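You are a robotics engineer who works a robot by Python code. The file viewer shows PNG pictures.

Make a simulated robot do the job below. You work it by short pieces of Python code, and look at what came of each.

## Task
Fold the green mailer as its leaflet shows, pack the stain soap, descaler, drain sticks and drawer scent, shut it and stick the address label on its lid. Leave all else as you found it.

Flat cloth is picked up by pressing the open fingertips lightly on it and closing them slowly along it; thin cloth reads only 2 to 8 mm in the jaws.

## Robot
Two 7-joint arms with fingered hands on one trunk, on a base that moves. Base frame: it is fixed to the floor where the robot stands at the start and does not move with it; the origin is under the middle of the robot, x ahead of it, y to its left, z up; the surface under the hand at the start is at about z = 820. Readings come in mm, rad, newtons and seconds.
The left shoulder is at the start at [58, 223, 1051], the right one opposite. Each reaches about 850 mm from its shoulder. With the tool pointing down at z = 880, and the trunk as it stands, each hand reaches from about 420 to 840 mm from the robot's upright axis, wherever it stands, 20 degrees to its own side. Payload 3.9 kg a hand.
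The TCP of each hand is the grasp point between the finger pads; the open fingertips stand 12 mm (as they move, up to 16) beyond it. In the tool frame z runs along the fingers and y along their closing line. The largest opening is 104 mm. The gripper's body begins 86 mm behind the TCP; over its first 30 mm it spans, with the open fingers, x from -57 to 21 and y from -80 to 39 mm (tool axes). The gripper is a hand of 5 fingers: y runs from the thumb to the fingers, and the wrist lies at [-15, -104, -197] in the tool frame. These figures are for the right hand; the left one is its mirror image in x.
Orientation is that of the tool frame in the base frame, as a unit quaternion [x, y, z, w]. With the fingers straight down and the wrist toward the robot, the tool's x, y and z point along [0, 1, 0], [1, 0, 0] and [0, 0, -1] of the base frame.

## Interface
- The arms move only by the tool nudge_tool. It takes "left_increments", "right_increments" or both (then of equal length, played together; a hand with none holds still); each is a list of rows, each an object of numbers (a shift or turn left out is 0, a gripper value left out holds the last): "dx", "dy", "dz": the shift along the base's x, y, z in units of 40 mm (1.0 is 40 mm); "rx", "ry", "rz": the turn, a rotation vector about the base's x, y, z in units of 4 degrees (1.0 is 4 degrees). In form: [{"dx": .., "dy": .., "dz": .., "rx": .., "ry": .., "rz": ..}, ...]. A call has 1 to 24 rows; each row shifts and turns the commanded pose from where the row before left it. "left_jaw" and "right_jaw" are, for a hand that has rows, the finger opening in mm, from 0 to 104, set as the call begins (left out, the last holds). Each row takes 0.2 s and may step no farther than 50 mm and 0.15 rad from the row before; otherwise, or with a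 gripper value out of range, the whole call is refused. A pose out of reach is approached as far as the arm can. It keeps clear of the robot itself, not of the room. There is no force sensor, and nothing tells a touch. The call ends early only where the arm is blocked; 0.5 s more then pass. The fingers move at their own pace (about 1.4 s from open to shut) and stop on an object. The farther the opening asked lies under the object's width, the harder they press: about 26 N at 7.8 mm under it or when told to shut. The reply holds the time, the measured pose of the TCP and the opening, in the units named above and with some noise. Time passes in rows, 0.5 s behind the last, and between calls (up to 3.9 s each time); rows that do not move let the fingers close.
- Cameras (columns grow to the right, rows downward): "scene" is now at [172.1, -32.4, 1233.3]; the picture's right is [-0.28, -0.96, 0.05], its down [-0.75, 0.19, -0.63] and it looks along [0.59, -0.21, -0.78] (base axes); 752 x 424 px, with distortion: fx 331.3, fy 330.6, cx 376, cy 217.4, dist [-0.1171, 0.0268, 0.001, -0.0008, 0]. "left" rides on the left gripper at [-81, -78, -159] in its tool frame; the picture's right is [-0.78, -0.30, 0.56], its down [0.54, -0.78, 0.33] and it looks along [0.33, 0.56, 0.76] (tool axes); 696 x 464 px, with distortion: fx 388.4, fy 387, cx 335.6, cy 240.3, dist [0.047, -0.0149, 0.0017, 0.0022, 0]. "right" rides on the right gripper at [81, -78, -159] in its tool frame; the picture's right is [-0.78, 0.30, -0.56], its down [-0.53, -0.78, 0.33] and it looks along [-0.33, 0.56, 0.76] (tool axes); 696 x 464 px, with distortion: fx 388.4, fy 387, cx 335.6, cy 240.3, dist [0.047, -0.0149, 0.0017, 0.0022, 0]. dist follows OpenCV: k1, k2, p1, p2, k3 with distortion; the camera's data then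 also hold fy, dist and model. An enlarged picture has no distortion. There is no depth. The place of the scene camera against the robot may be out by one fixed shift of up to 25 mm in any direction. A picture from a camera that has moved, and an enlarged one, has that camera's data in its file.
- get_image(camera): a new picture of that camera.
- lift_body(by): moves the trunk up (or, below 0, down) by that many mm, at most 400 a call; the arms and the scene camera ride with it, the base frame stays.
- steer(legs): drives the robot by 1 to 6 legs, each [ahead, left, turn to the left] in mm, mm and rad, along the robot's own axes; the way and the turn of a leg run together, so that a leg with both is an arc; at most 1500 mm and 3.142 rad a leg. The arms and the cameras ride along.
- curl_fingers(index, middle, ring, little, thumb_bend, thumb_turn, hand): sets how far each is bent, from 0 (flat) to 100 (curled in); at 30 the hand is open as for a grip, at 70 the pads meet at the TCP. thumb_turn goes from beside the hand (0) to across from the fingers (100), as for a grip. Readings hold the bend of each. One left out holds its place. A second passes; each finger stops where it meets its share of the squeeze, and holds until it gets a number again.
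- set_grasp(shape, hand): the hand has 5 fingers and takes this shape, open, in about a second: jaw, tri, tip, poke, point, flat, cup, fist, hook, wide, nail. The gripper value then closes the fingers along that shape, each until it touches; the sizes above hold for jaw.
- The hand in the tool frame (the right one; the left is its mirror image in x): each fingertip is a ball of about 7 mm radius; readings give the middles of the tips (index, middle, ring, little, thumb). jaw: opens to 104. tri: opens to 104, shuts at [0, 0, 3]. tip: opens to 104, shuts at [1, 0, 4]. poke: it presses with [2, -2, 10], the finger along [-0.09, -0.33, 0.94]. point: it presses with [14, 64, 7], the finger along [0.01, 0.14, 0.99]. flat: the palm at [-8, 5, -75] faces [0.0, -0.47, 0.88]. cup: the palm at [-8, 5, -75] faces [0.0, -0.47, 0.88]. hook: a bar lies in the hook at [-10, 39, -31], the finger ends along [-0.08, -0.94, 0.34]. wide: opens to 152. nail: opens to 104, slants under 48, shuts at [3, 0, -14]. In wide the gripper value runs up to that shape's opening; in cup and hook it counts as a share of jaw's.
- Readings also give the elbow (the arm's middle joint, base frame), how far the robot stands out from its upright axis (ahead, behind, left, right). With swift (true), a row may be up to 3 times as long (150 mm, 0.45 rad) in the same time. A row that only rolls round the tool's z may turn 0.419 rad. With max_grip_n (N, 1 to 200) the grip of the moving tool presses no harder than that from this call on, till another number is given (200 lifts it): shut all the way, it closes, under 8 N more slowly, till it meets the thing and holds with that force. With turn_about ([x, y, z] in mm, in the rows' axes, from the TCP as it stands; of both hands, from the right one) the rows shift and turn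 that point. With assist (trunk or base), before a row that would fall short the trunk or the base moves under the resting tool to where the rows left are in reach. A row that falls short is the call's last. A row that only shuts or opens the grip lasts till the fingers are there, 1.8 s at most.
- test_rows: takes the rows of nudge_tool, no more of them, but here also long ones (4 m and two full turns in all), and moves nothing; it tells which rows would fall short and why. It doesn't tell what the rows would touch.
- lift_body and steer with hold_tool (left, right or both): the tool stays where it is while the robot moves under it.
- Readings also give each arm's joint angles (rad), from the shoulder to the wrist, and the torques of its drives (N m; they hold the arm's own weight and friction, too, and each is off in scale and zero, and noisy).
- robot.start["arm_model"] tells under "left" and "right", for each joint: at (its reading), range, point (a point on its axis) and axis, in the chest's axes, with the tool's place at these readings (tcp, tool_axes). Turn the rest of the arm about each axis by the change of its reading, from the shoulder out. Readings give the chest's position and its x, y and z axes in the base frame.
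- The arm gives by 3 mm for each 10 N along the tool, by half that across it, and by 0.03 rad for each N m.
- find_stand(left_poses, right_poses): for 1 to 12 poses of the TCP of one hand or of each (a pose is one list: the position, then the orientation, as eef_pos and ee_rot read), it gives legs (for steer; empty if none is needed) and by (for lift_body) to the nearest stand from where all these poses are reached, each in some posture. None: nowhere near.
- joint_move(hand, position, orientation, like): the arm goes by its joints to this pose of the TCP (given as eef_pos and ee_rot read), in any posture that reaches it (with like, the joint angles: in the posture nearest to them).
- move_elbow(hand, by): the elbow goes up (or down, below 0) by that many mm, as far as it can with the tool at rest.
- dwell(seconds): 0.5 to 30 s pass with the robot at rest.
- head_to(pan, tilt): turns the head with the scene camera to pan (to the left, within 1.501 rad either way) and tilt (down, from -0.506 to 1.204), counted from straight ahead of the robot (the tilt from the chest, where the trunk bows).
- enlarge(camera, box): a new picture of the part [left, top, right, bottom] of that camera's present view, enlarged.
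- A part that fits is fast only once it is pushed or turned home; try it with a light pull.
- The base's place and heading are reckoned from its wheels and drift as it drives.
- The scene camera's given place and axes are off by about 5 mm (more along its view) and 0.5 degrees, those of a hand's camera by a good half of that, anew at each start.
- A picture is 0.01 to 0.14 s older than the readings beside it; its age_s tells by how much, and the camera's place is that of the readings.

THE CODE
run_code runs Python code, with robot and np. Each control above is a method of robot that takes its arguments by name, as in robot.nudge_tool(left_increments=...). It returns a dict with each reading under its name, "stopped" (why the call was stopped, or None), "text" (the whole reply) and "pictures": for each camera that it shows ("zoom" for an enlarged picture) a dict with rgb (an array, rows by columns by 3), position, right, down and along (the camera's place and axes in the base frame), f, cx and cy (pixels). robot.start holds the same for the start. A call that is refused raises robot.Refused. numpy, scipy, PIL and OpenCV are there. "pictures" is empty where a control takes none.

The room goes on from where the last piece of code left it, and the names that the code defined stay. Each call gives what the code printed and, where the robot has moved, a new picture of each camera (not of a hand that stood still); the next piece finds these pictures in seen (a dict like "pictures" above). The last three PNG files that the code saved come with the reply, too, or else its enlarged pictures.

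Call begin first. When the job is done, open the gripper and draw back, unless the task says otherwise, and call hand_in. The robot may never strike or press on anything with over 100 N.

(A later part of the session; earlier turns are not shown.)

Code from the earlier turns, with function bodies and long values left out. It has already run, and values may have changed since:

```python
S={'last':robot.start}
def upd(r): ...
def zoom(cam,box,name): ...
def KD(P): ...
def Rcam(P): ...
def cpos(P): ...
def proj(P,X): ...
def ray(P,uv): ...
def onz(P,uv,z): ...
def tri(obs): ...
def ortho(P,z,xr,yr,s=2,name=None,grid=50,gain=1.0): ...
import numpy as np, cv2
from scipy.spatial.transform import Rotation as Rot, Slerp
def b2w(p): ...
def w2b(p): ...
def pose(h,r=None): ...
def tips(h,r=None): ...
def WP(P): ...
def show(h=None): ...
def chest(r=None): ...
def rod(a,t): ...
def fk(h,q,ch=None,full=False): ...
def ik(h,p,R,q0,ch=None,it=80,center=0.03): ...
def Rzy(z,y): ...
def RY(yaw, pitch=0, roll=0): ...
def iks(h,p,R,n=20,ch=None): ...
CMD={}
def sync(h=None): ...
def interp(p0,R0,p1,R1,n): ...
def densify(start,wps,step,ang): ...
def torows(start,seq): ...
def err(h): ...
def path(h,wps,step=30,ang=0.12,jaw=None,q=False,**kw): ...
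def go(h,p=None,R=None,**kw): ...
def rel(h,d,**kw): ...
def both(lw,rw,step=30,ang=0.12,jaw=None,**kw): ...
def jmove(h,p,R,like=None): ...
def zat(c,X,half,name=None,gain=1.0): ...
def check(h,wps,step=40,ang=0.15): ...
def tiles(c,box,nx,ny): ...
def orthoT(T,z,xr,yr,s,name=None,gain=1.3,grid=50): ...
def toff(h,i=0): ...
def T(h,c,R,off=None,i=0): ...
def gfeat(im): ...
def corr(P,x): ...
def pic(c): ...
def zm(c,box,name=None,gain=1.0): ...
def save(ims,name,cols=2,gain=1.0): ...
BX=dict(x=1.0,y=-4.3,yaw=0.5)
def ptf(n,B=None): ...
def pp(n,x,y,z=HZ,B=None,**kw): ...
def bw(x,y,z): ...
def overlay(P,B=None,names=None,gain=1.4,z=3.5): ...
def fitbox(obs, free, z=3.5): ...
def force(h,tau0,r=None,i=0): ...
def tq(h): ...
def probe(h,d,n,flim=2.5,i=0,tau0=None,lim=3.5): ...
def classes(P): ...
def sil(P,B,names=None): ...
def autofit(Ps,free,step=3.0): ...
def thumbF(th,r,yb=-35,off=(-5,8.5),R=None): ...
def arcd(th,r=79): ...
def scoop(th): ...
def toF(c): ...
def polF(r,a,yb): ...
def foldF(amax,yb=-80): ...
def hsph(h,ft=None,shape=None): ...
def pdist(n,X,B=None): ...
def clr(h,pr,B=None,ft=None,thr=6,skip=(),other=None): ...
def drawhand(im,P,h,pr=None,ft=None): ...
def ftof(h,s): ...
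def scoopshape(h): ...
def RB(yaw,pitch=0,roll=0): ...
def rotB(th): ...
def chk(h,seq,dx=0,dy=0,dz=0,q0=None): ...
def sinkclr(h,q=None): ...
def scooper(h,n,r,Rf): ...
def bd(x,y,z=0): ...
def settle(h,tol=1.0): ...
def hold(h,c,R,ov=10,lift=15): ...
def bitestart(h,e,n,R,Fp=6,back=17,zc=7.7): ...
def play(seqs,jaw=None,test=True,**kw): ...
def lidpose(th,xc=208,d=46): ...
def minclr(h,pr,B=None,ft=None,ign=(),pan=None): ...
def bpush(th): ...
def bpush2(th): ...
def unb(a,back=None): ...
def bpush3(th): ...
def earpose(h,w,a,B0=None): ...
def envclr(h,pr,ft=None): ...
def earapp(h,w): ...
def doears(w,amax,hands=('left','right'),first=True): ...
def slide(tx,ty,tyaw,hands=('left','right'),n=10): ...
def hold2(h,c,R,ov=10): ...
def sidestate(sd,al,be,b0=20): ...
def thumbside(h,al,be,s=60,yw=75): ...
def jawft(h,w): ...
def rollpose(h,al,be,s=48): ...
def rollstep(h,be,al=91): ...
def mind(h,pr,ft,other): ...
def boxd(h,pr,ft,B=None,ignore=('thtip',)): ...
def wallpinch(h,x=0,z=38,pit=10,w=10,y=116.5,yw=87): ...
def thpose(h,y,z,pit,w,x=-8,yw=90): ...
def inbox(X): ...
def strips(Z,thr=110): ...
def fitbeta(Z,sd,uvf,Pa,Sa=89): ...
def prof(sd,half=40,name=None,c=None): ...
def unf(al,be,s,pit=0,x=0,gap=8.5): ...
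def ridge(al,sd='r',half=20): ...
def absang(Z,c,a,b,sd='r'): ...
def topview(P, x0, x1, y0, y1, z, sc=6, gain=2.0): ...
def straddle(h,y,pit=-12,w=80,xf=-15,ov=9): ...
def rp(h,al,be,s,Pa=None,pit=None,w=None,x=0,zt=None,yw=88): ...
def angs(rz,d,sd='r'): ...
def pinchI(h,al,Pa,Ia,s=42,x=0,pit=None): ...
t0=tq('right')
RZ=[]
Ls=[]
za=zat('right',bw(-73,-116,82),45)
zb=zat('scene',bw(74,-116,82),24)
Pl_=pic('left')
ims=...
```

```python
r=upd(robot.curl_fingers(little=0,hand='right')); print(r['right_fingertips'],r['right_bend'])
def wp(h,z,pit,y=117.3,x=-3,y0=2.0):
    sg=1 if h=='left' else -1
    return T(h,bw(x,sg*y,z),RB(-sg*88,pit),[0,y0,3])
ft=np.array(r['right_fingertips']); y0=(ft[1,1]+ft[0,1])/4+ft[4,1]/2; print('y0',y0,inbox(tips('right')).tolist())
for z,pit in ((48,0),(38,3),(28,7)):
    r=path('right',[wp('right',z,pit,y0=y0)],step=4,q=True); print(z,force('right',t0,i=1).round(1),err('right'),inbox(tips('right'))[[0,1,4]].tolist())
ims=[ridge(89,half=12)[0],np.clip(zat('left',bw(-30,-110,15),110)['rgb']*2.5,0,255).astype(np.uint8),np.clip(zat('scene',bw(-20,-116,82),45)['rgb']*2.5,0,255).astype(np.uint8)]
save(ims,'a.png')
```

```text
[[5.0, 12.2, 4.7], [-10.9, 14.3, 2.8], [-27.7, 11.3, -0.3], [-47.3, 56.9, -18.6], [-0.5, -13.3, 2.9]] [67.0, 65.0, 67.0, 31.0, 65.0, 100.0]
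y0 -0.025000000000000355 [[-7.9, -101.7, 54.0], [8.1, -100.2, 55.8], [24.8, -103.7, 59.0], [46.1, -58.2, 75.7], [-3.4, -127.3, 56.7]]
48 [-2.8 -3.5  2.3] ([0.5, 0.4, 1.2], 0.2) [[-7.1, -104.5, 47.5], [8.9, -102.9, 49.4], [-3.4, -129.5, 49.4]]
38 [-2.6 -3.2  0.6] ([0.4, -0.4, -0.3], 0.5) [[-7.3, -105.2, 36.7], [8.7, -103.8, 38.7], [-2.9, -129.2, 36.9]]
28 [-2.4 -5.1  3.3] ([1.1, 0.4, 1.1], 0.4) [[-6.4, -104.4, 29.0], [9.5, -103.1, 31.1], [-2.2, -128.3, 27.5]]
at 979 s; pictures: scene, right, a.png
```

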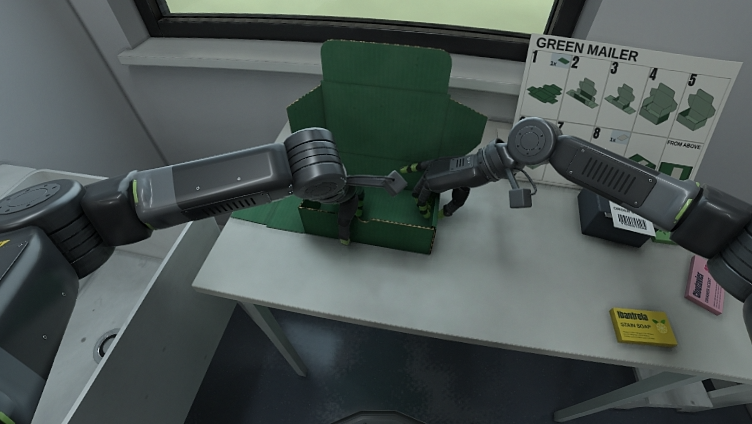

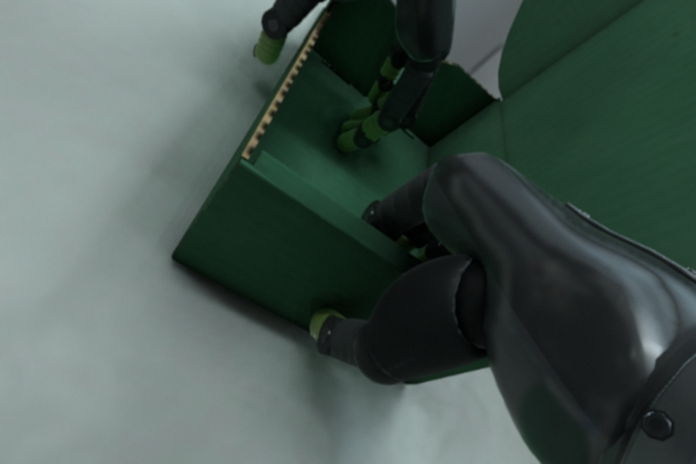

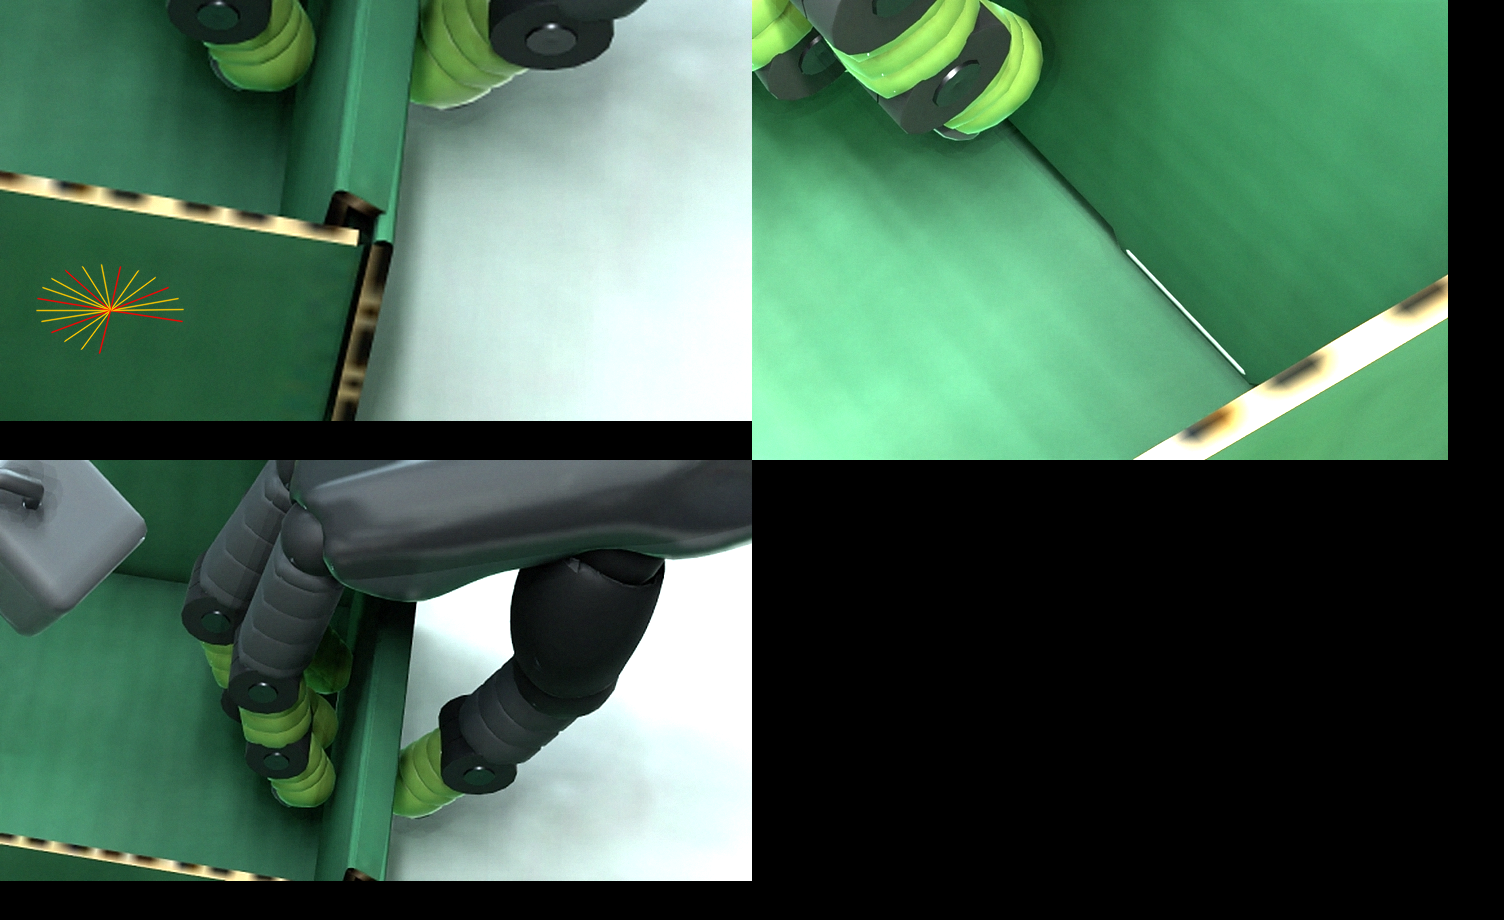

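```python
r=path('right',[wp('right',21,11,y0=0)],step=4,q=True)
r=upd(robot.curl_fingers(index=71,middle=70,ring=69,thumb_bend=66,hand='right')); print(r['right_fingertips'],r['right_bend'],inbox(tips('right'))[[0,1,4]].tolist())
def look(sd='r',oh='left'):
    sg=1 if sd=='l' else -1
    return [ridge(89,sd,half=12)[0],np.clip(zat(oh,bw(-35,sg*112,6),70)['rgb']*2.5,0,255).astype(np.uint8)]
ims=look(); t0=tq('right')
for k in range(6):
    rel('right',(0,0,-2.5),q=True); F=force('right',t0,i=1); print(F.round(1),err('right'),inbox(tips('right'))[[0,1,4]].tolist(),S['last']['right_fingertips'][1])
    if F[2]>12: break
ims+=look(); ims.append(np.clip(zat('scene',bw(-20,-116,82),45)['rgb']*2.5,0,255).astype(np.uint8)); save(ims,'a.png')
```

```text
[[6.5, 4.9, 3.9], [-10.0, 5.3, 5.3], [-27.4, 9.7, -0.1], [-53.0, 76.4, -35.4], [-1.4, -16.0, 2.9]] [70.0, 70.0, 69.0, 1.0, 63.0, 100.0] [[-8.7, -109.2, 22.4], [7.8, -109.1, 21.1], [-1.5, -130.1, 19.4]]
[-1.9 -3.5  1.3] ([-0.5, 0.6, 1.1], 0.2) [[-7.9, -108.4, 21.0], [9.3, -107.5, 20.8], [-2.9, -128.5, 17.4]] [-12.5, 9.6, 3.6]
[-1.  -2.   3.3] ([-0.9, 2.5, 4.1], 0.2) [[-9.8, -107.9, 21.8], [8.2, -106.7, 20.4], [-4.1, -127.7, 17.2]] [-11.9, 8.4, 4.3]
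[-1.8 -2.3  2.2] ([-1.3, 1.8, 2.0], 0.2) [[-8.9, -108.9, 15.8], [7.9, -107.4, 15.8], [-3.7, -130.4, 12.5]] [-11.9, 8.4, 4.3]
[-0.7 -3.4  4. ] ([-0.5, -0.7, 3.6], 0.2) [[-9.5, -111.3, 16.5], [7.4, -109.1, 14.2], [-3.7, -128.8, 10.5]] [-10.6, 9.0, 5.1]
[-2.7 -3.7  5.8] ([0.1, 1.9, 4.2], 0.2) [[-8.3, -107.8, 12.5], [8.4, -107.5, 14.0], [-4.0, -128.3, 9.7]] [-11.1, 8.3, 3.3]
[-2.8 -7.7  9.4] ([0.3, 0.4, 4.5], 0.2) [[-9.9, -109.2, 10.9], [9.5, -109.2, 10.6], [-3.0, -128.8, 8.2]] [-11.9, 8.0, 4.4]
at 986 s; pictures: scene, right, a.png
```

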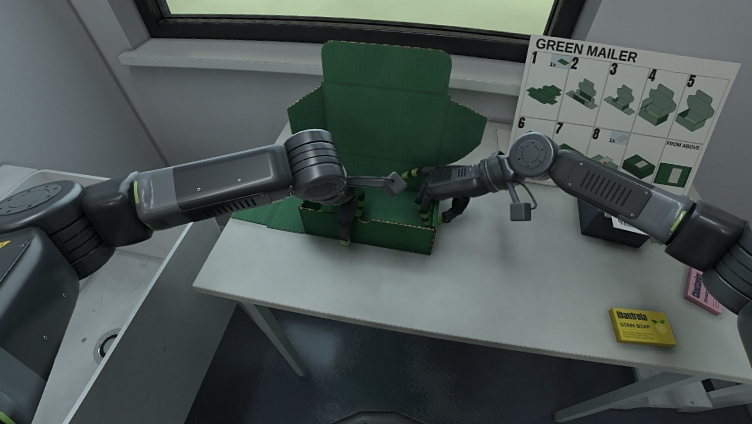

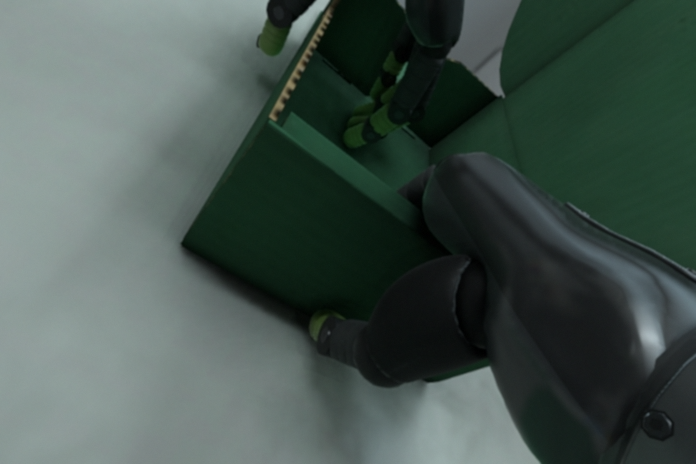

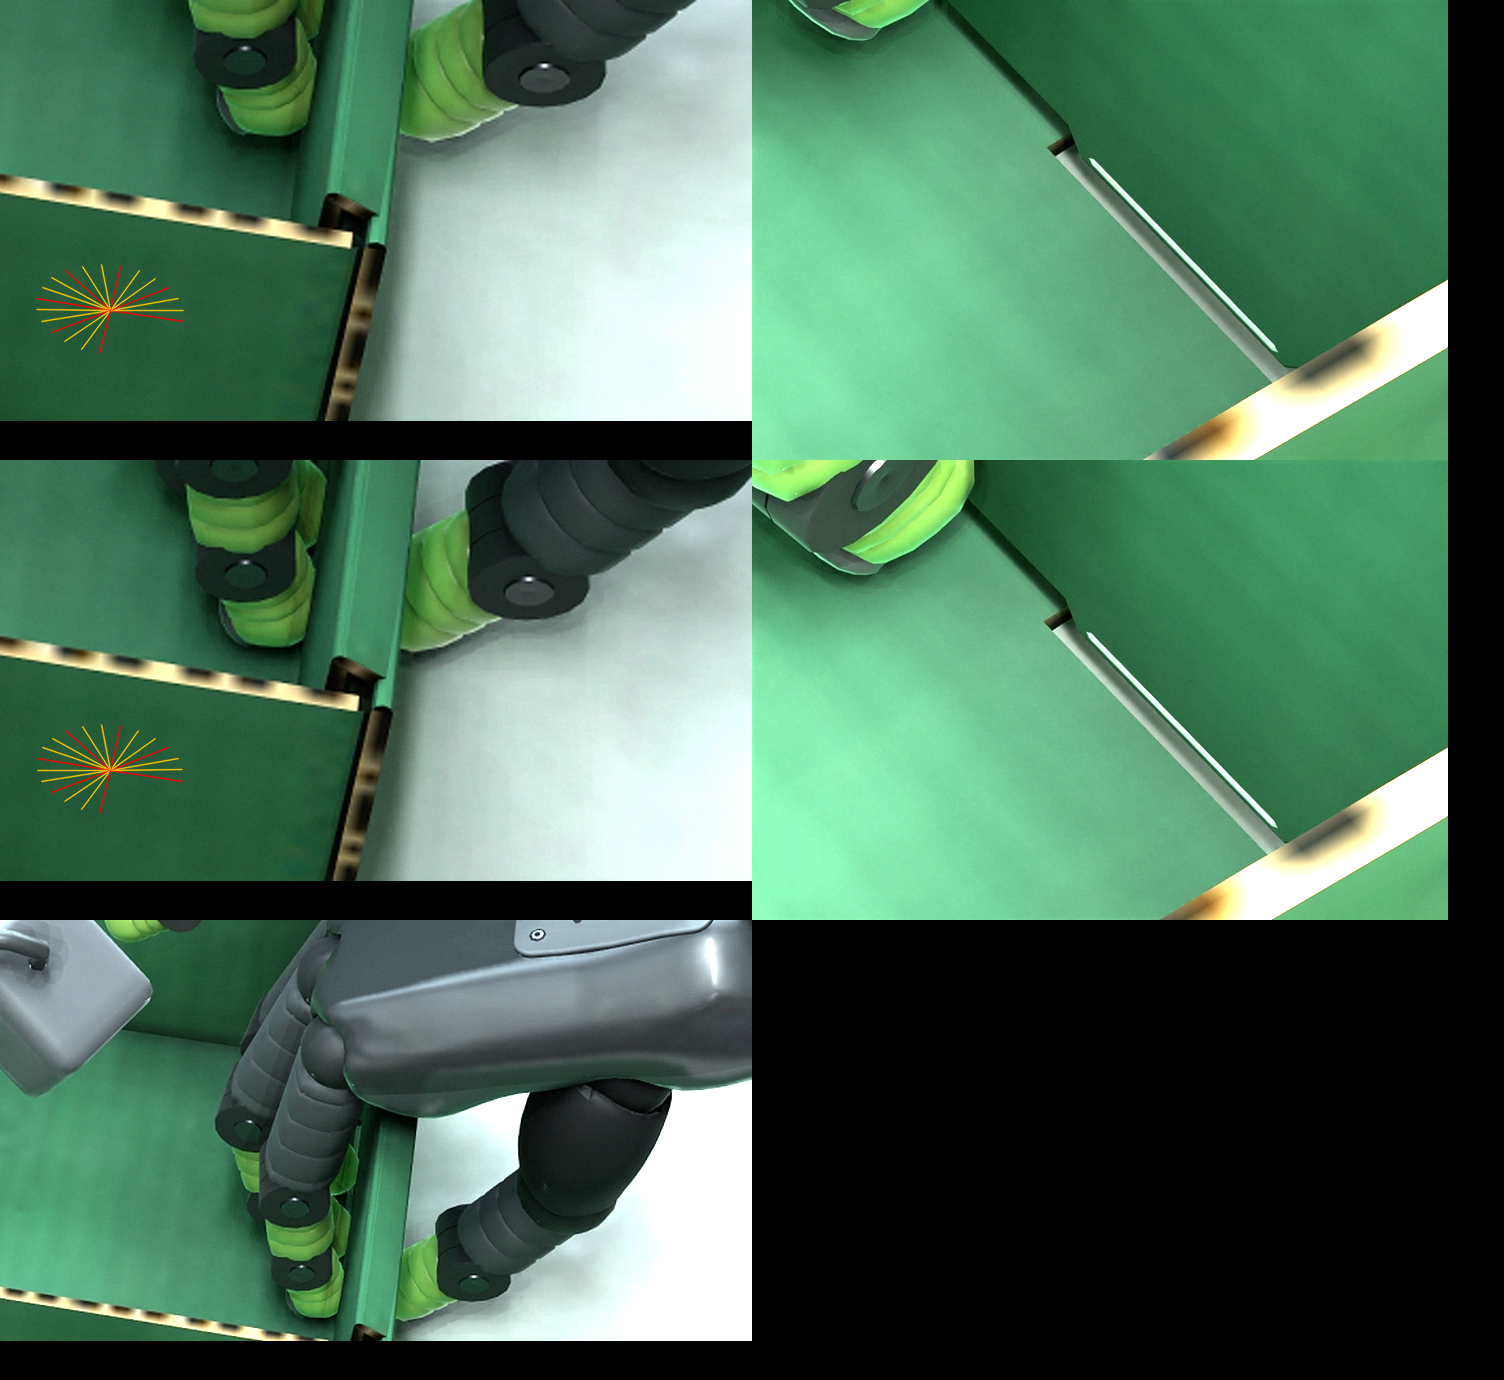

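```python
ims=[]
for k in range(9):
    rel('right',bd(0,0.5,-2.2),q=True); F=force('right',t0,i=1); print(F.round(1),err('right'),inbox(tips('right'))[[0,1,4]].tolist(),S['last']['right_fingertips'][1])
    if k==3: ims+=look()
    if F[2]>38: break
ims+=look(); ims.append(np.clip(zat('scene',bw(-20,-116,82),45)['rgb']*2.5,0,255).astype(np.uint8)); save(ims,'a.png')
```

```text
[-4.7 -9.1 12.2] ([0.1, -0.3, 6.9], 0.2) [[-8.7, -109.8, 11.4], [8.0, -108.4, 10.8], [-3.7, -128.2, 8.6]] [-10.6, 8.9, 4.6]
[-5.8 -7.9 15.7] ([-0.0, -0.5, 10.1], 0.2) [[-7.9, -109.3, 11.5], [8.1, -108.6, 11.7], [-2.8, -129.0, 9.6]] [-10.9, 8.4, 4.6]
[-6.6 -9.6 19.2] ([-0.3, 1.0, 10.9], 0.1) [[-9.2, -108.7, 11.7], [6.5, -107.5, 11.6], [-3.1, -127.5, 8.3]] [-9.6, 7.7, 3.1]
[ -6.9 -11.4  23.7] ([-0.1, 0.9, 13.5], 0.3) [[-9.6, -109.1, 11.0], [9.3, -108.2, 11.0], [-2.6, -128.8, 8.9]] [-12.2, 6.6, 4.0]
[ -8.8 -11.8  26.9] ([0.1, 0.2, 15.4], 0.2) [[-8.4, -109.0, 11.6], [8.6, -107.5, 12.5], [-2.4, -129.1, 8.6]] [-11.3, 7.8, 2.3]
[ -7.9 -12.5  30.7] ([0.2, -0.0, 18.6], 0.4) [[-8.3, -108.8, 12.6], [7.1, -109.0, 11.7], [-3.7, -127.8, 9.8]] [-9.7, 5.7, 3.8]
[-10.4 -14.2  33.3] ([-0.4, -1.6, 19.9], 0.5) [[-8.8, -109.8, 11.6], [10.4, -107.9, 11.4], [-4.3, -128.9, 8.9]] [-13.4, 8.1, 3.7]
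[ -9.1 -17.4  37.8] ([1.7, -0.8, 22.2], 0.6) [[-9.5, -108.5, 11.6], [8.2, -106.4, 11.4], [-2.4, -128.7, 8.6]] [-9.2, 8.1, 3.7]
[-11.7 -18.1  40.8] ([0.9, -1.5, 24.9], 0.3) [[-7.3, -109.0, 11.7], [9.4, -106.5, 11.7], [-2.2, -127.8, 11.0]] [-11.2, 8.2, 4.0]
at 992 s; pictures: scene, a.png
```

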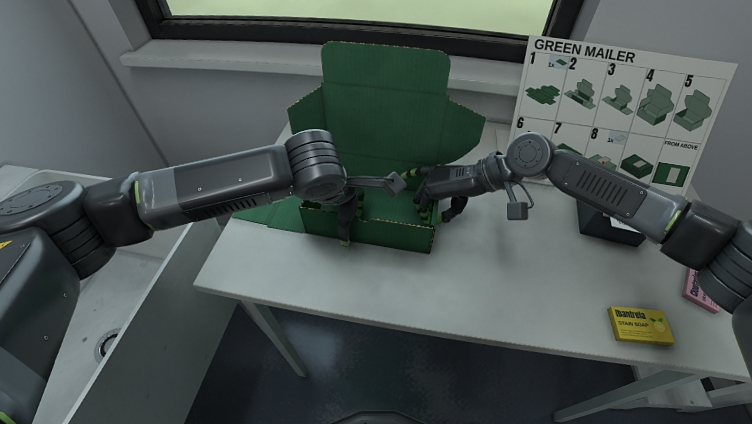

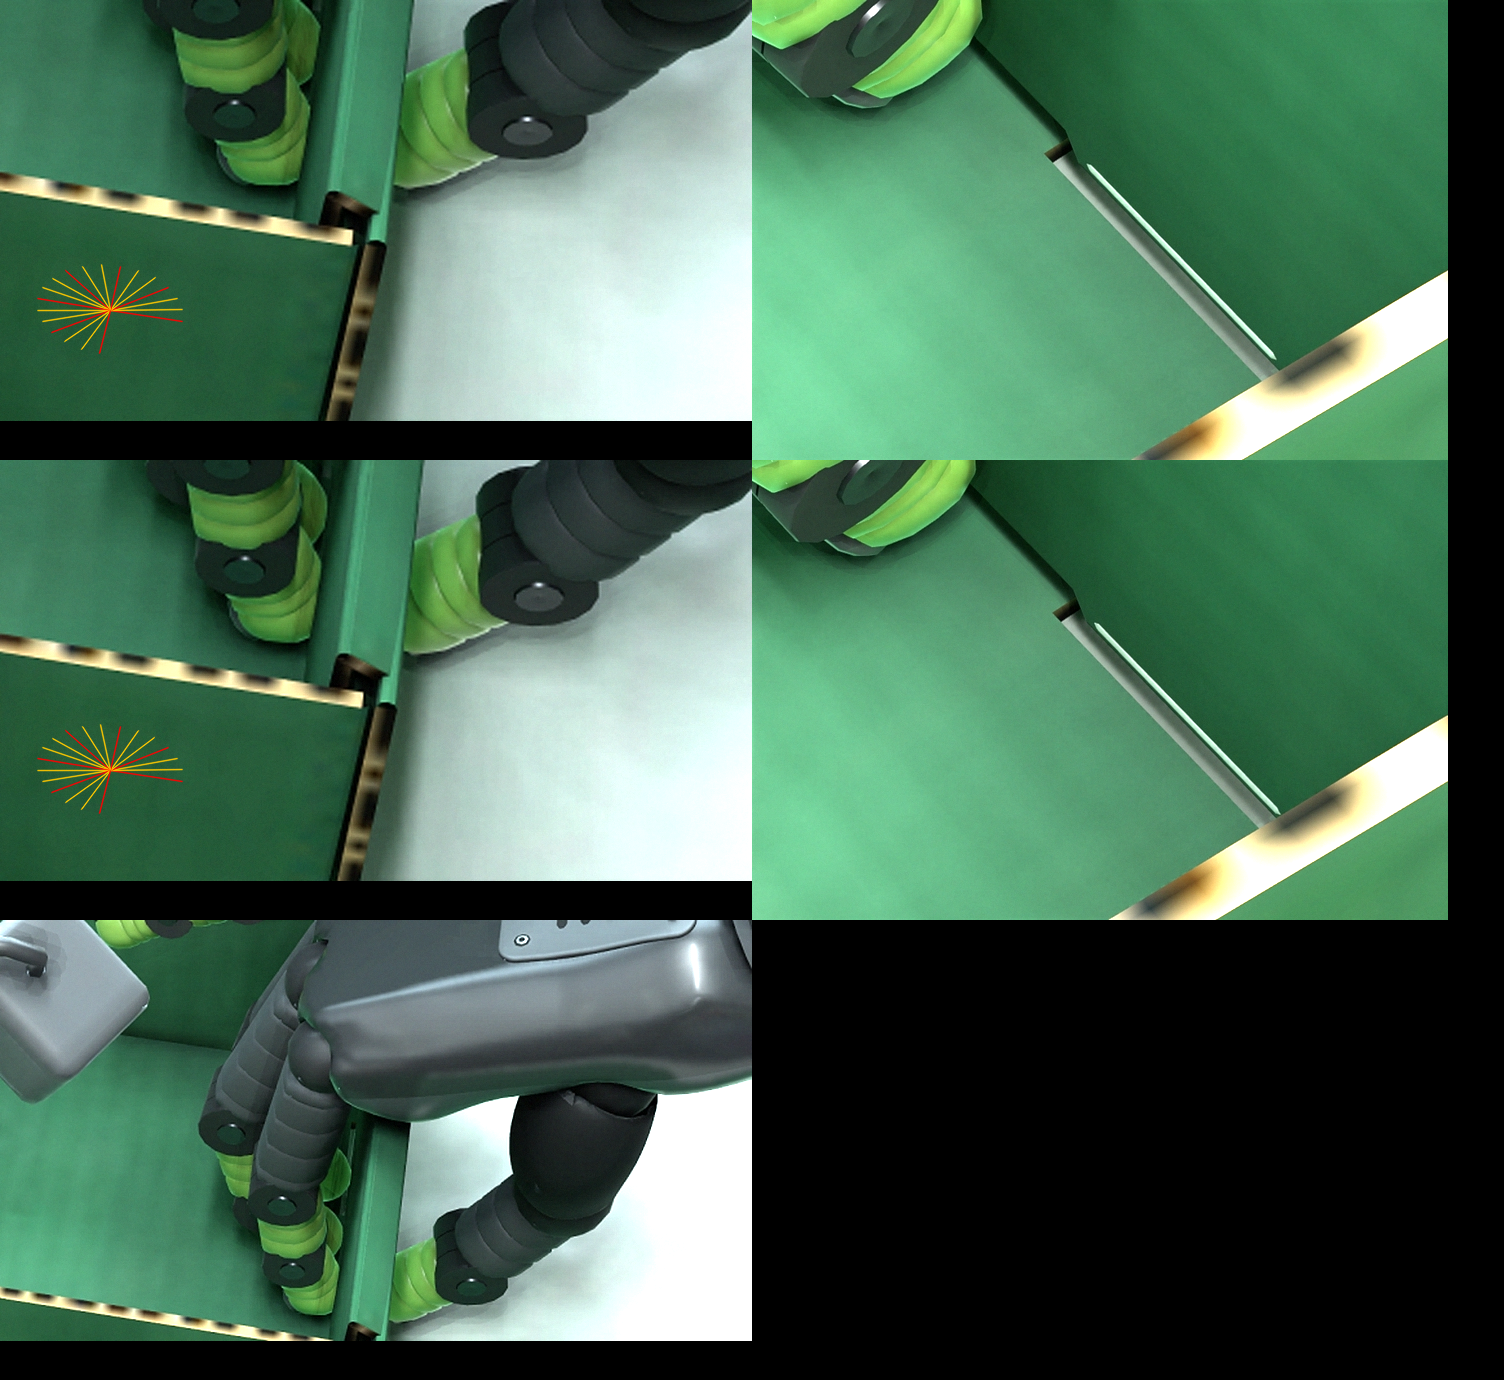

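```python
rel('right',bd(0,-3,18)); print(force('right',t0,i=1).round(1))
ft=jawft('left',20); res=[]
for x in (-52,-62):
  for yw in (-70,-90,-105,-120):
    for lp in (0,10,20):
        for ro in (0,8,16):
            pr=T('left',bw(x,-114,93),RB(yw,lp,ro),ft[4])
            a=min(mind('left',pr,ft,pose('right')),mind('left',(pr[0]+[0,0,25],pr[1]),ft,pose('right'))); b=boxd('left',(pr[0]-[0,0,3],pr[1]),ft,dict(BX,Sr=90,Pr=68,Ir=112),ignore=('thtip',))
            if a>12 and b>0: 
                q,e,mg,pts=ik('left',pr[0],pr[1],S['last']['left_joint angles']); res.append((x,yw,lp,ro,round(a),round(b),round(mg,2)))
for r_ in res: print(r_)
```

```text
right at [31.7, -93.5, 13.9] err ([-0.0, 1.2, 6.8], 0.2) w 4.7 elb [-155.0, -460.0, 229.0]
[-4.  -6.3 12.5]
(-62, -120, 0, 16, 14, 9, 0.55)
(-62, -120, 10, 16, 16, 8, 0.55)
(-62, -120, 20, 16, 18, 7, 0.52)
at 993 s; pictures: scene
```

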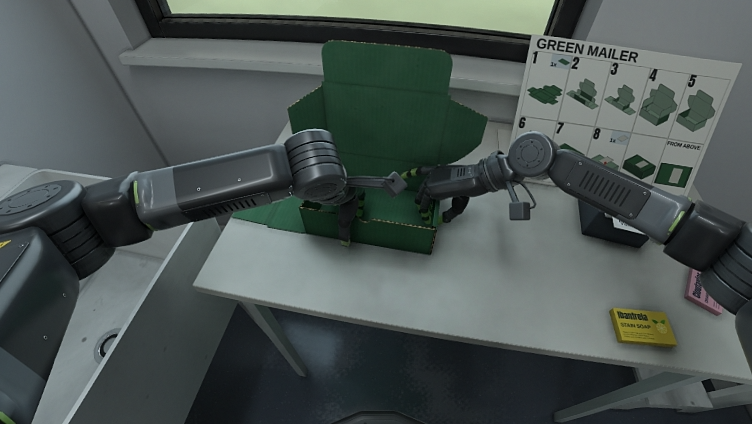

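```python
def wp(h,z,pit,y=118.3,x=-3,y0=-4.0,ro=0):
    sg=1 if h=='left' else -1
    return T(h,bw(x,sg*y,z),RB(-sg*88,pit,-sg*ro),[0,y0,3])
print(inbox(CMD['right'][0]),inbox(wp('right',11,11)[0]))
path('right',[wp('right',12,11),wp('right',36,8)],step=4)
r=upd(robot.curl_fingers(middle=0,ring=0,index=72,hand='right')); upd(robot.dwell(seconds=0.6)); ft=np.array(S['last']['right_fingertips']); print(ft)
for z in (36,18): print(clr('right',wp('right',z,8,ro=15),dict(BX,Sr=90,Pr=68,Ir=112),ft=ft,other=pose('left'),thr=8))
```

```text
[  -3.  -116.4    7.1] [  -2.9 -114.9   14.7]
right at [32.5, -90.8, 40.3] err ([0.6, 2.2, 0.8], 0.2) w 6.5 elb [-146.0, -461.0, 251.0]
[[  5.9   2.4   3.2]
 [-10.7  60.6   7.3]
 [-29.9  63.9  -1.8]
 [-53.   76.4 -35.4]
 [ -3.7 -15.7   4.3]]
lid:palm+7 Fer:f0tip-2,thtip+3 Ber:f0+7,f0tip+7 Sr:thtip-0,f0tip+0 Pr:palm+7 Ir:f0tip-6,thtip+6,f0+7 Wr:palm+4
base:thtip+6 B:palm+7,f3tip+7,f3+8 lid:palm+6 Fer:f0tip-2,thtip+2 Ber:palm-1,f0+6,f0tip+6 Sr:thtip-0,f0tip+0,palm+0 Pr:palm-7,f3+7 Ir:palm-7,f0tip-6,thtip+6 Wr:palm+4 table:thtip+6
at 997 s; pictures: scene, right
```

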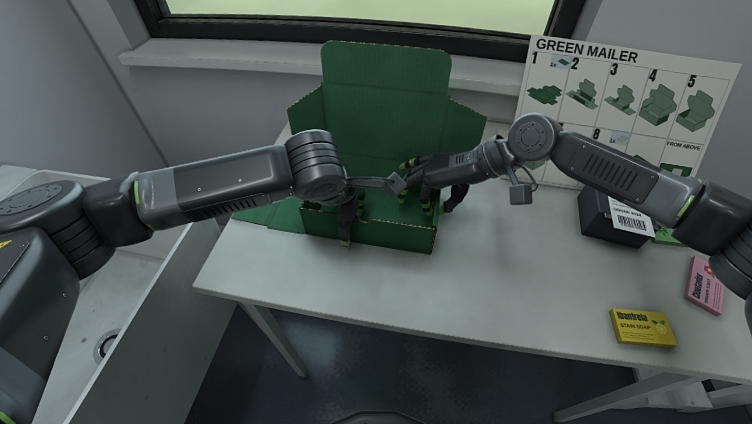

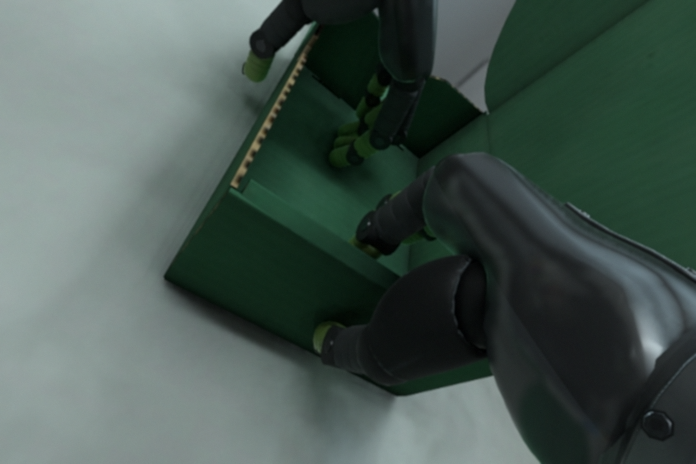

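```python
r=upd(robot.curl_fingers(middle=0,ring=0,hand='right')); upd(robot.dwell(seconds=0.6)); ft=np.array(S['last']['right_fingertips']); print(ft)
assert ft[1,2]<-8 and ft[2,2]<-10
path('right',[wp('right',36,8,ro=15,y0=-5)],step=4,ang=0.06); print(inbox(tips('right')).tolist())
ims=look(); t0=tq('right')
for k in range(10):
    rel('right',(0,0,-2.5),q=True); F=force('right',t0,i=0); tp=inbox(tips('right')); print(F.round(1),err('right'),tp[[0,4]].tolist())
    if F[2]>14 or tp[0,2]<14: break
ims+=look(); ims.append(np.clip(zat('scene',bw(0,-116,82),55)['rgb']*2.5,0,255).astype(np.uint8)); save(ims,'a.png')
```

```text
[[  5.2   3.5   2.1]
 [-11.4 101.5 -15.2]
 [-33.2  97.7 -24.1]
 [-53.   76.4 -35.4]
 [ -4.1 -16.1   4.3]]
right at [34.3, -90.7, 41.0] err ([1.4, 1.4, 1.5], 0.3) w 7.1 elb [-132.0, -429.0, 243.0]
[[-5.8, -108.4, 40.8], [21.7, -14.7, 66.3], [44.7, -20.6, 68.5], [65.2, -44.0, 71.2], [2.5, -127.3, 33.9]]
[-0.7 -1.8  5.4] ([0.7, -1.1, 4.5], 0.3) [[-6.5, -110.9, 41.3], [0.7, -130.0, 34.1]]
[-0.3 -2.6  7.9] ([1.1, 1.3, 5.3], 0.3) [[-6.1, -108.5, 39.6], [1.1, -127.6, 32.4]]
[ 0.3 -2.6  9.5] ([1.4, 0.6, 7.3], 0.4) [[-5.8, -109.3, 39.1], [1.4, -128.3, 31.9]]
[ 0.6 -2.7  9.2] ([1.7, 1.1, 6.7], 0.4) [[-5.3, -108.9, 36.4], [1.7, -127.7, 28.8]]
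[ 1.  -2.4  9.1] ([2.0, 0.4, 7.9], 0.4) [[-5.0, -109.6, 35.1], [2.0, -128.5, 27.5]]
[ 1.  -2.4  8.5] ([1.5, 1.5, 5.9], 0.4) [[-5.5, -108.5, 30.6], [1.6, -127.4, 23.0]]
[ 1.  -2.3  9.2] ([1.5, 0.9, 6.4], 0.4) [[-5.5, -109.1, 28.6], [1.5, -127.9, 21.0]]
[ 1.8 -1.9  8.8] ([1.7, 1.4, 5.5], 0.4) [[-5.3, -108.6, 25.2], [1.7, -127.5, 17.6]]
[ 0.8 -3.   9.8] ([1.0, 0.7, 6.8], 0.4) [[-6.0, -109.3, 24.0], [1.0, -128.2, 16.4]]
[ 1.7 -1.7 10.1] ([2.0, 1.0, 7.1], 0.1) [[-5.1, -109.0, 21.8], [2.0, -127.9, 14.2]]
at 1006 s; pictures: scene, right, a.png
```

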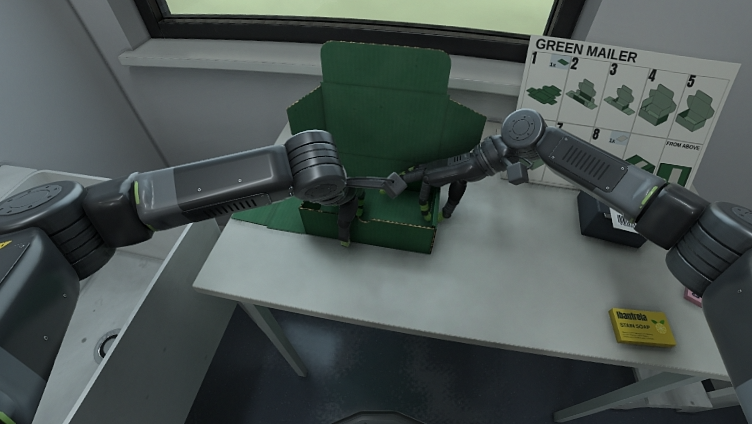

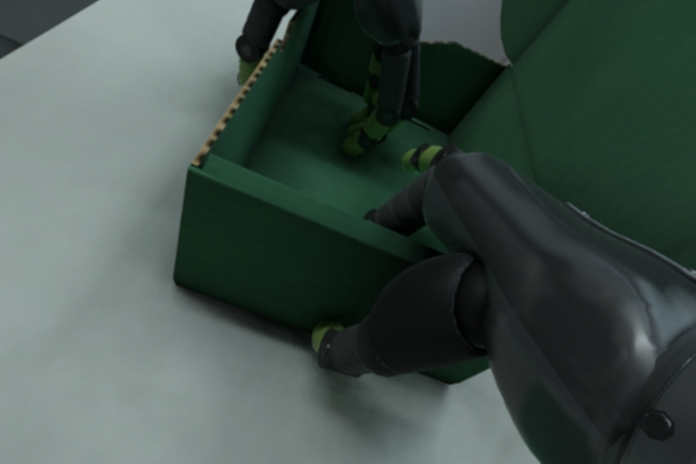

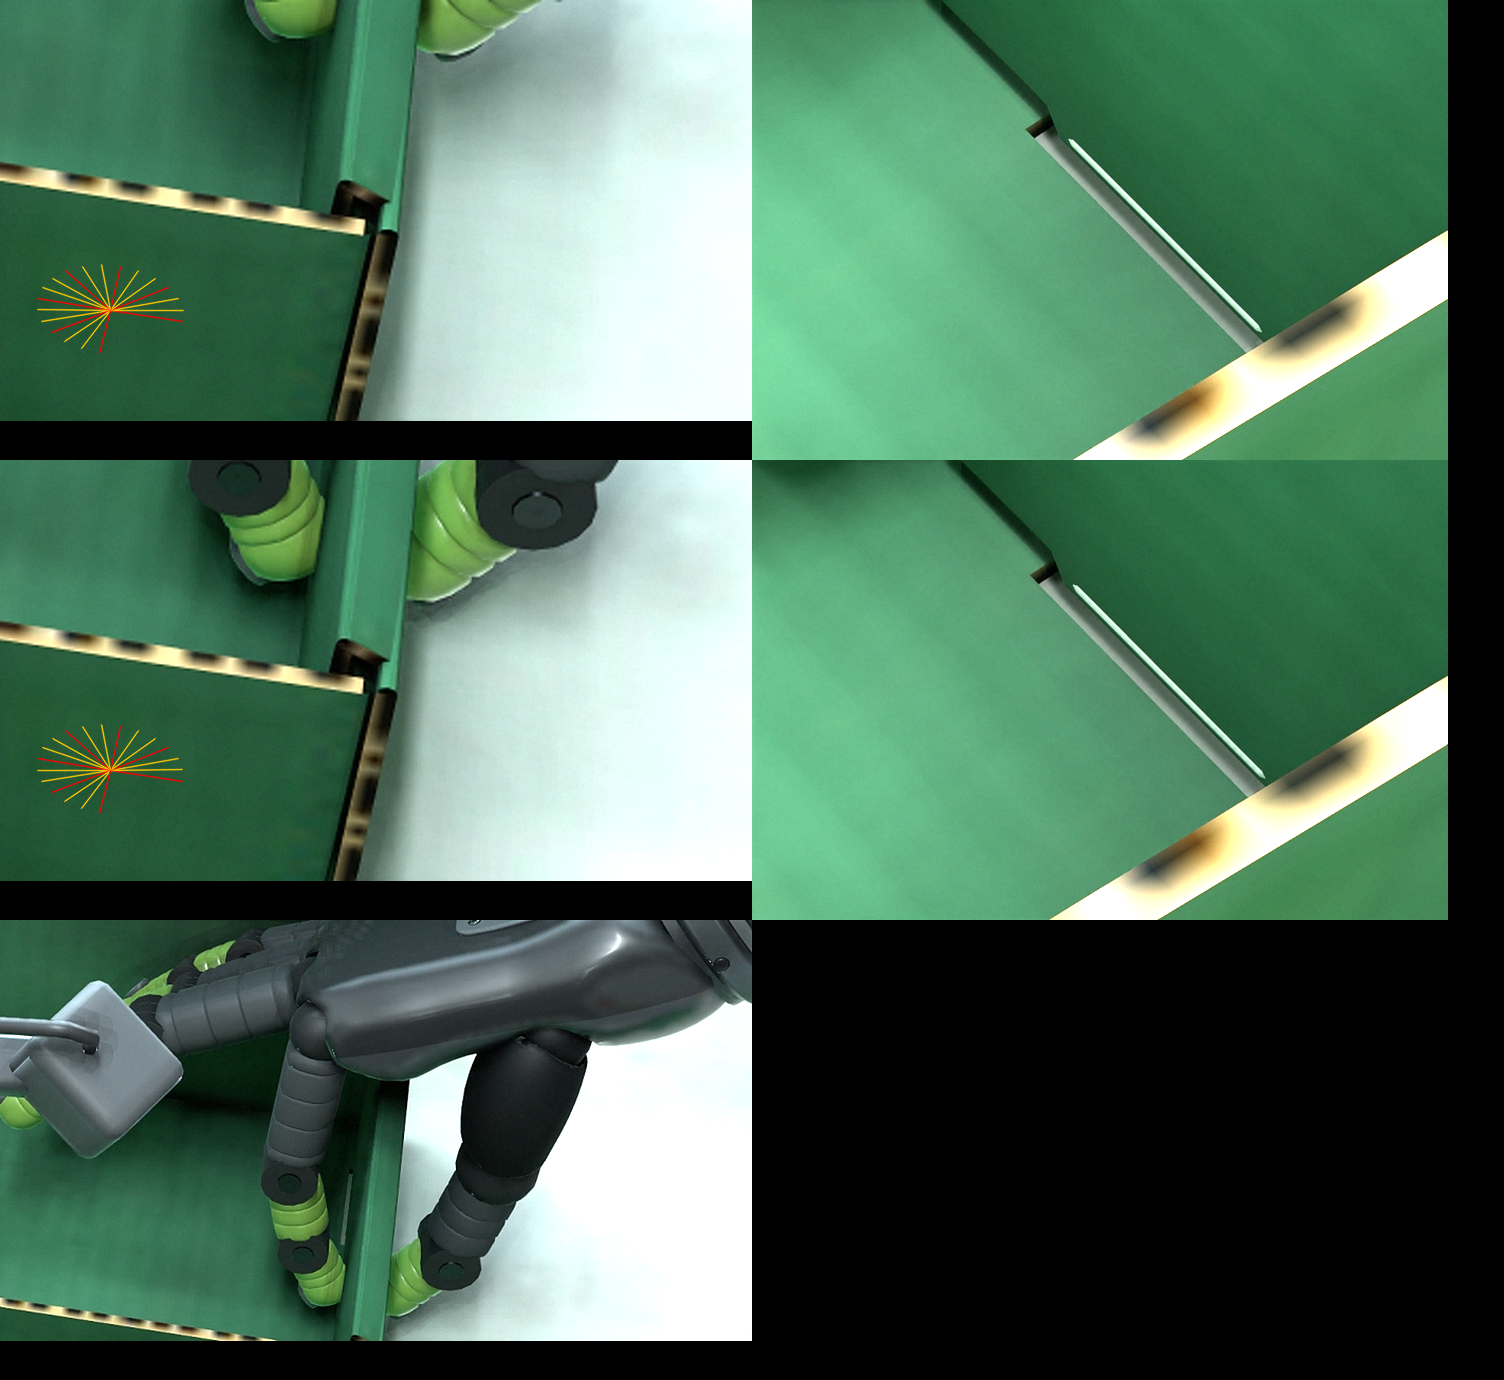

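```python
for k in range(8):
    rel('right',(0,0,-2.0),q=True); F=force('right',t0,i=0); tp=inbox(tips('right')); print(F.round(1),err('right'),tp[[0,4]].tolist())
    if F[2]>22 or tp[4,2]<9: break
ims=look(); ims.append(np.clip(zat('scene',bw(10,-116,82),40)['rgb']*2.5,0,255).astype(np.uint8)); save(ims,'a.png')
```

```text
[ 1.7 -1.8 11.5] ([2.6, 1.7, 8.0], 0.5) [[-5.2, -108.4, 21.8], [3.6, -128.2, 12.1]]
[ 1.8 -1.5 14. ] ([2.4, 2.0, 9.7], 0.6) [[-4.4, -108.0, 20.6], [3.3, -128.9, 12.5]]
[ 0.9 -1.7 15.8] ([0.8, 2.9, 11.3], 0.9) [[-6.6, -108.6, 20.1], [1.6, -128.0, 12.1]]
[ 1.8 -1.2 16.8] ([2.4, 2.2, 12.4], 1.2) [[-5.0, -109.4, 19.1], [3.3, -128.7, 11.3]]
[ 1.7 -1.  18.6] ([2.6, 2.1, 14.0], 1.3) [[-4.8, -109.4, 18.7], [3.5, -128.8, 10.9]]
[ 1.7 -2.5 21.8] ([2.3, 1.6, 13.6], 1.7) [[-5.1, -107.9, 16.2], [1.9, -129.3, 8.3]]
at 1009 s; pictures: scene, right, a.png
```

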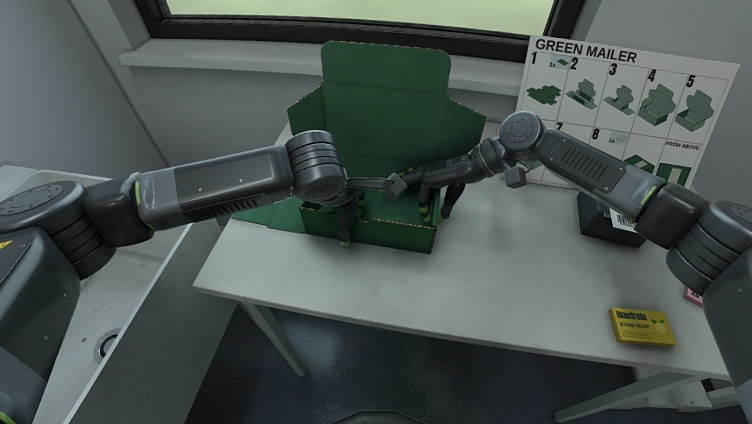

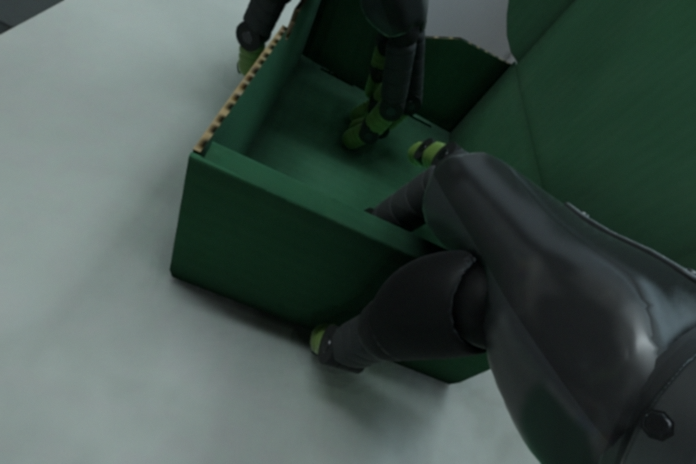

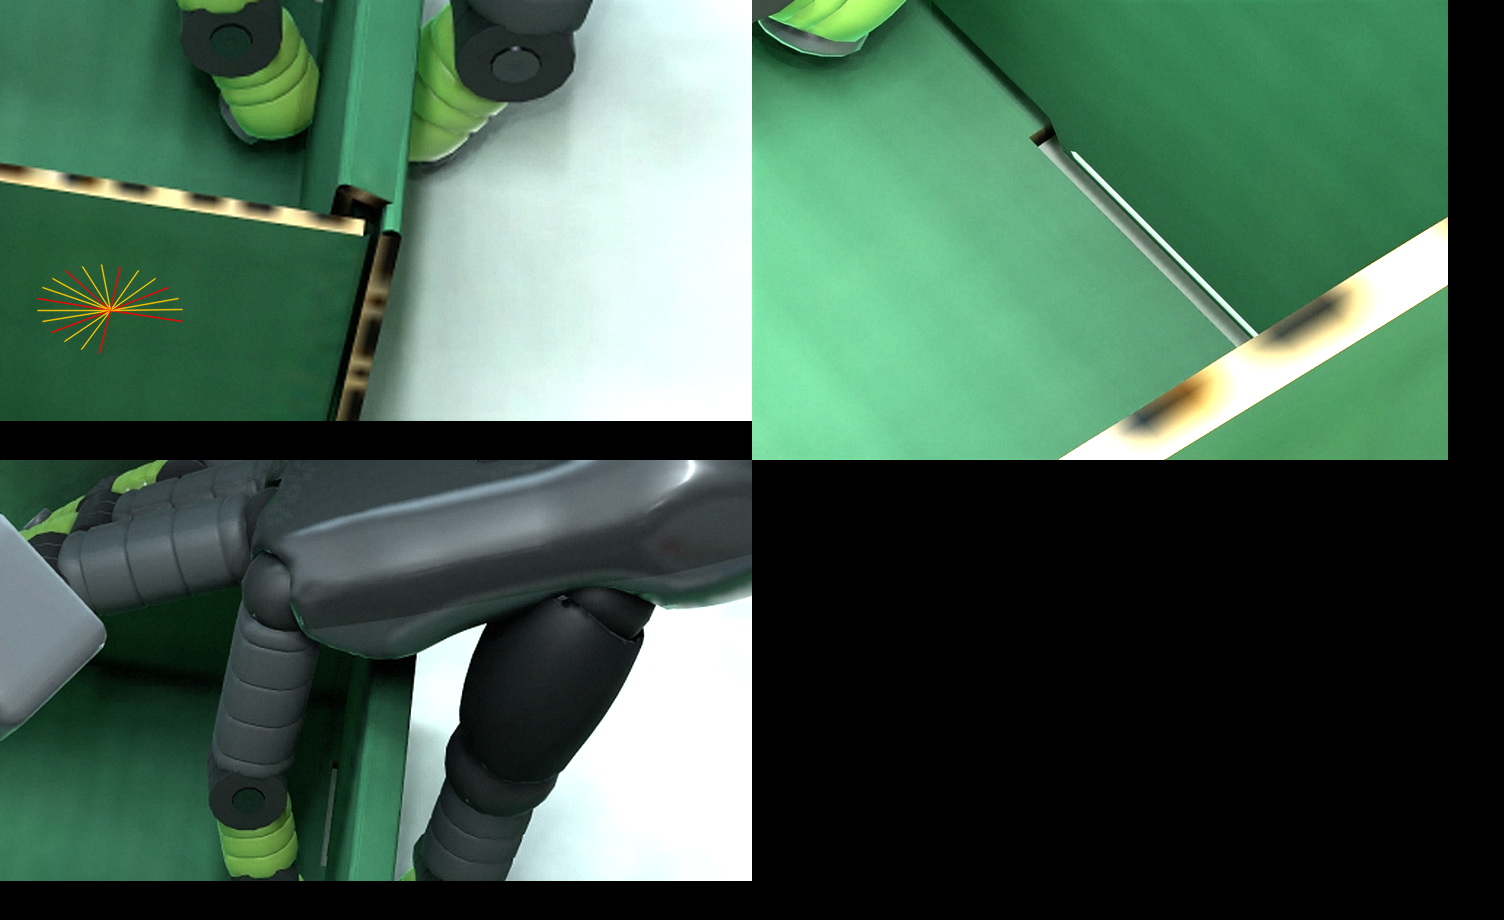

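```python
def pstep(h,dz,dro,x=62):
    sg=1 if h=='left' else -1; c=bw(x,sg*114,85)-np.array([0,0,1])*(pose(h)[0][2]-CMD[h][0][2]); Rr=Rot.from_rotvec(bd(0,1,0)*np.radians(dro)); p,R=CMD[h]
    path(h,[(c+Rr.apply(p-c)-[0,0,dz],Rr*R)],q=True); F=force(h,t0,i=0); tp=inbox(tips(h)); print(F.round(1),err(h),tp[[0,4]].tolist()); return F,tp
ims=[]
pstep('right',0,2.0)
for k in range(9):
    F,tp=pstep('right',2.0,0.8)
    if k==3: ims+=look()
    if F[2]>44: break
ims+=look(); save(ims,'a.png')
```

```text
[ 4.1 -1.6 16.7] ([3.9, 1.9, 13.7], 2.2) [[-7.0, -108.5, 18.0], [2.4, -129.1, 10.1]]
[ 5.5 -1.4 19.1] ([4.3, 2.0, 14.9], 2.6) [[-6.3, -108.6, 19.9], [2.4, -129.1, 10.2]]
[ 5.4 -0.8 21.9] ([5.0, 1.6, 16.3], 3.0) [[-7.0, -109.5, 19.9], [2.0, -129.5, 10.4]]
[ 7.3  0.3 20.8] ([5.3, 1.7, 17.6], 3.4) [[-7.5, -109.4, 20.1], [2.2, -129.1, 10.2]]
[ 7.4 -0.4 22.5] ([5.0, 3.7, 18.2], 3.7) [[-8.8, -107.4, 19.8], [0.9, -127.1, 9.8]]
[ 7.3 -2.4 25.6] ([5.5, 4.1, 19.3], 4.0) [[-9.1, -107.0, 19.9], [1.6, -127.4, 8.9]]
[ 7.  -2.2 26.4] ([6.3, 3.3, 20.1], 4.4) [[-9.3, -107.7, 19.8], [1.4, -128.1, 8.7]]
[ 8.5 -1.9 27.7] ([6.7, 3.6, 21.2], 4.6) [[-9.8, -107.5, 19.9], [0.7, -127.9, 8.7]]
[ 8.9 -2.9 31.4] ([8.6, 4.1, 22.9], 5.0) [[-9.3, -108.0, 20.2], [3.1, -128.2, 8.8]]
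[10.1 -1.8 32.2] ([9.8, 4.7, 22.7], 5.5) [[-9.0, -107.3, 19.2], [3.0, -129.0, 9.4]]
at 1015 s; pictures: scene, right, a.png
```

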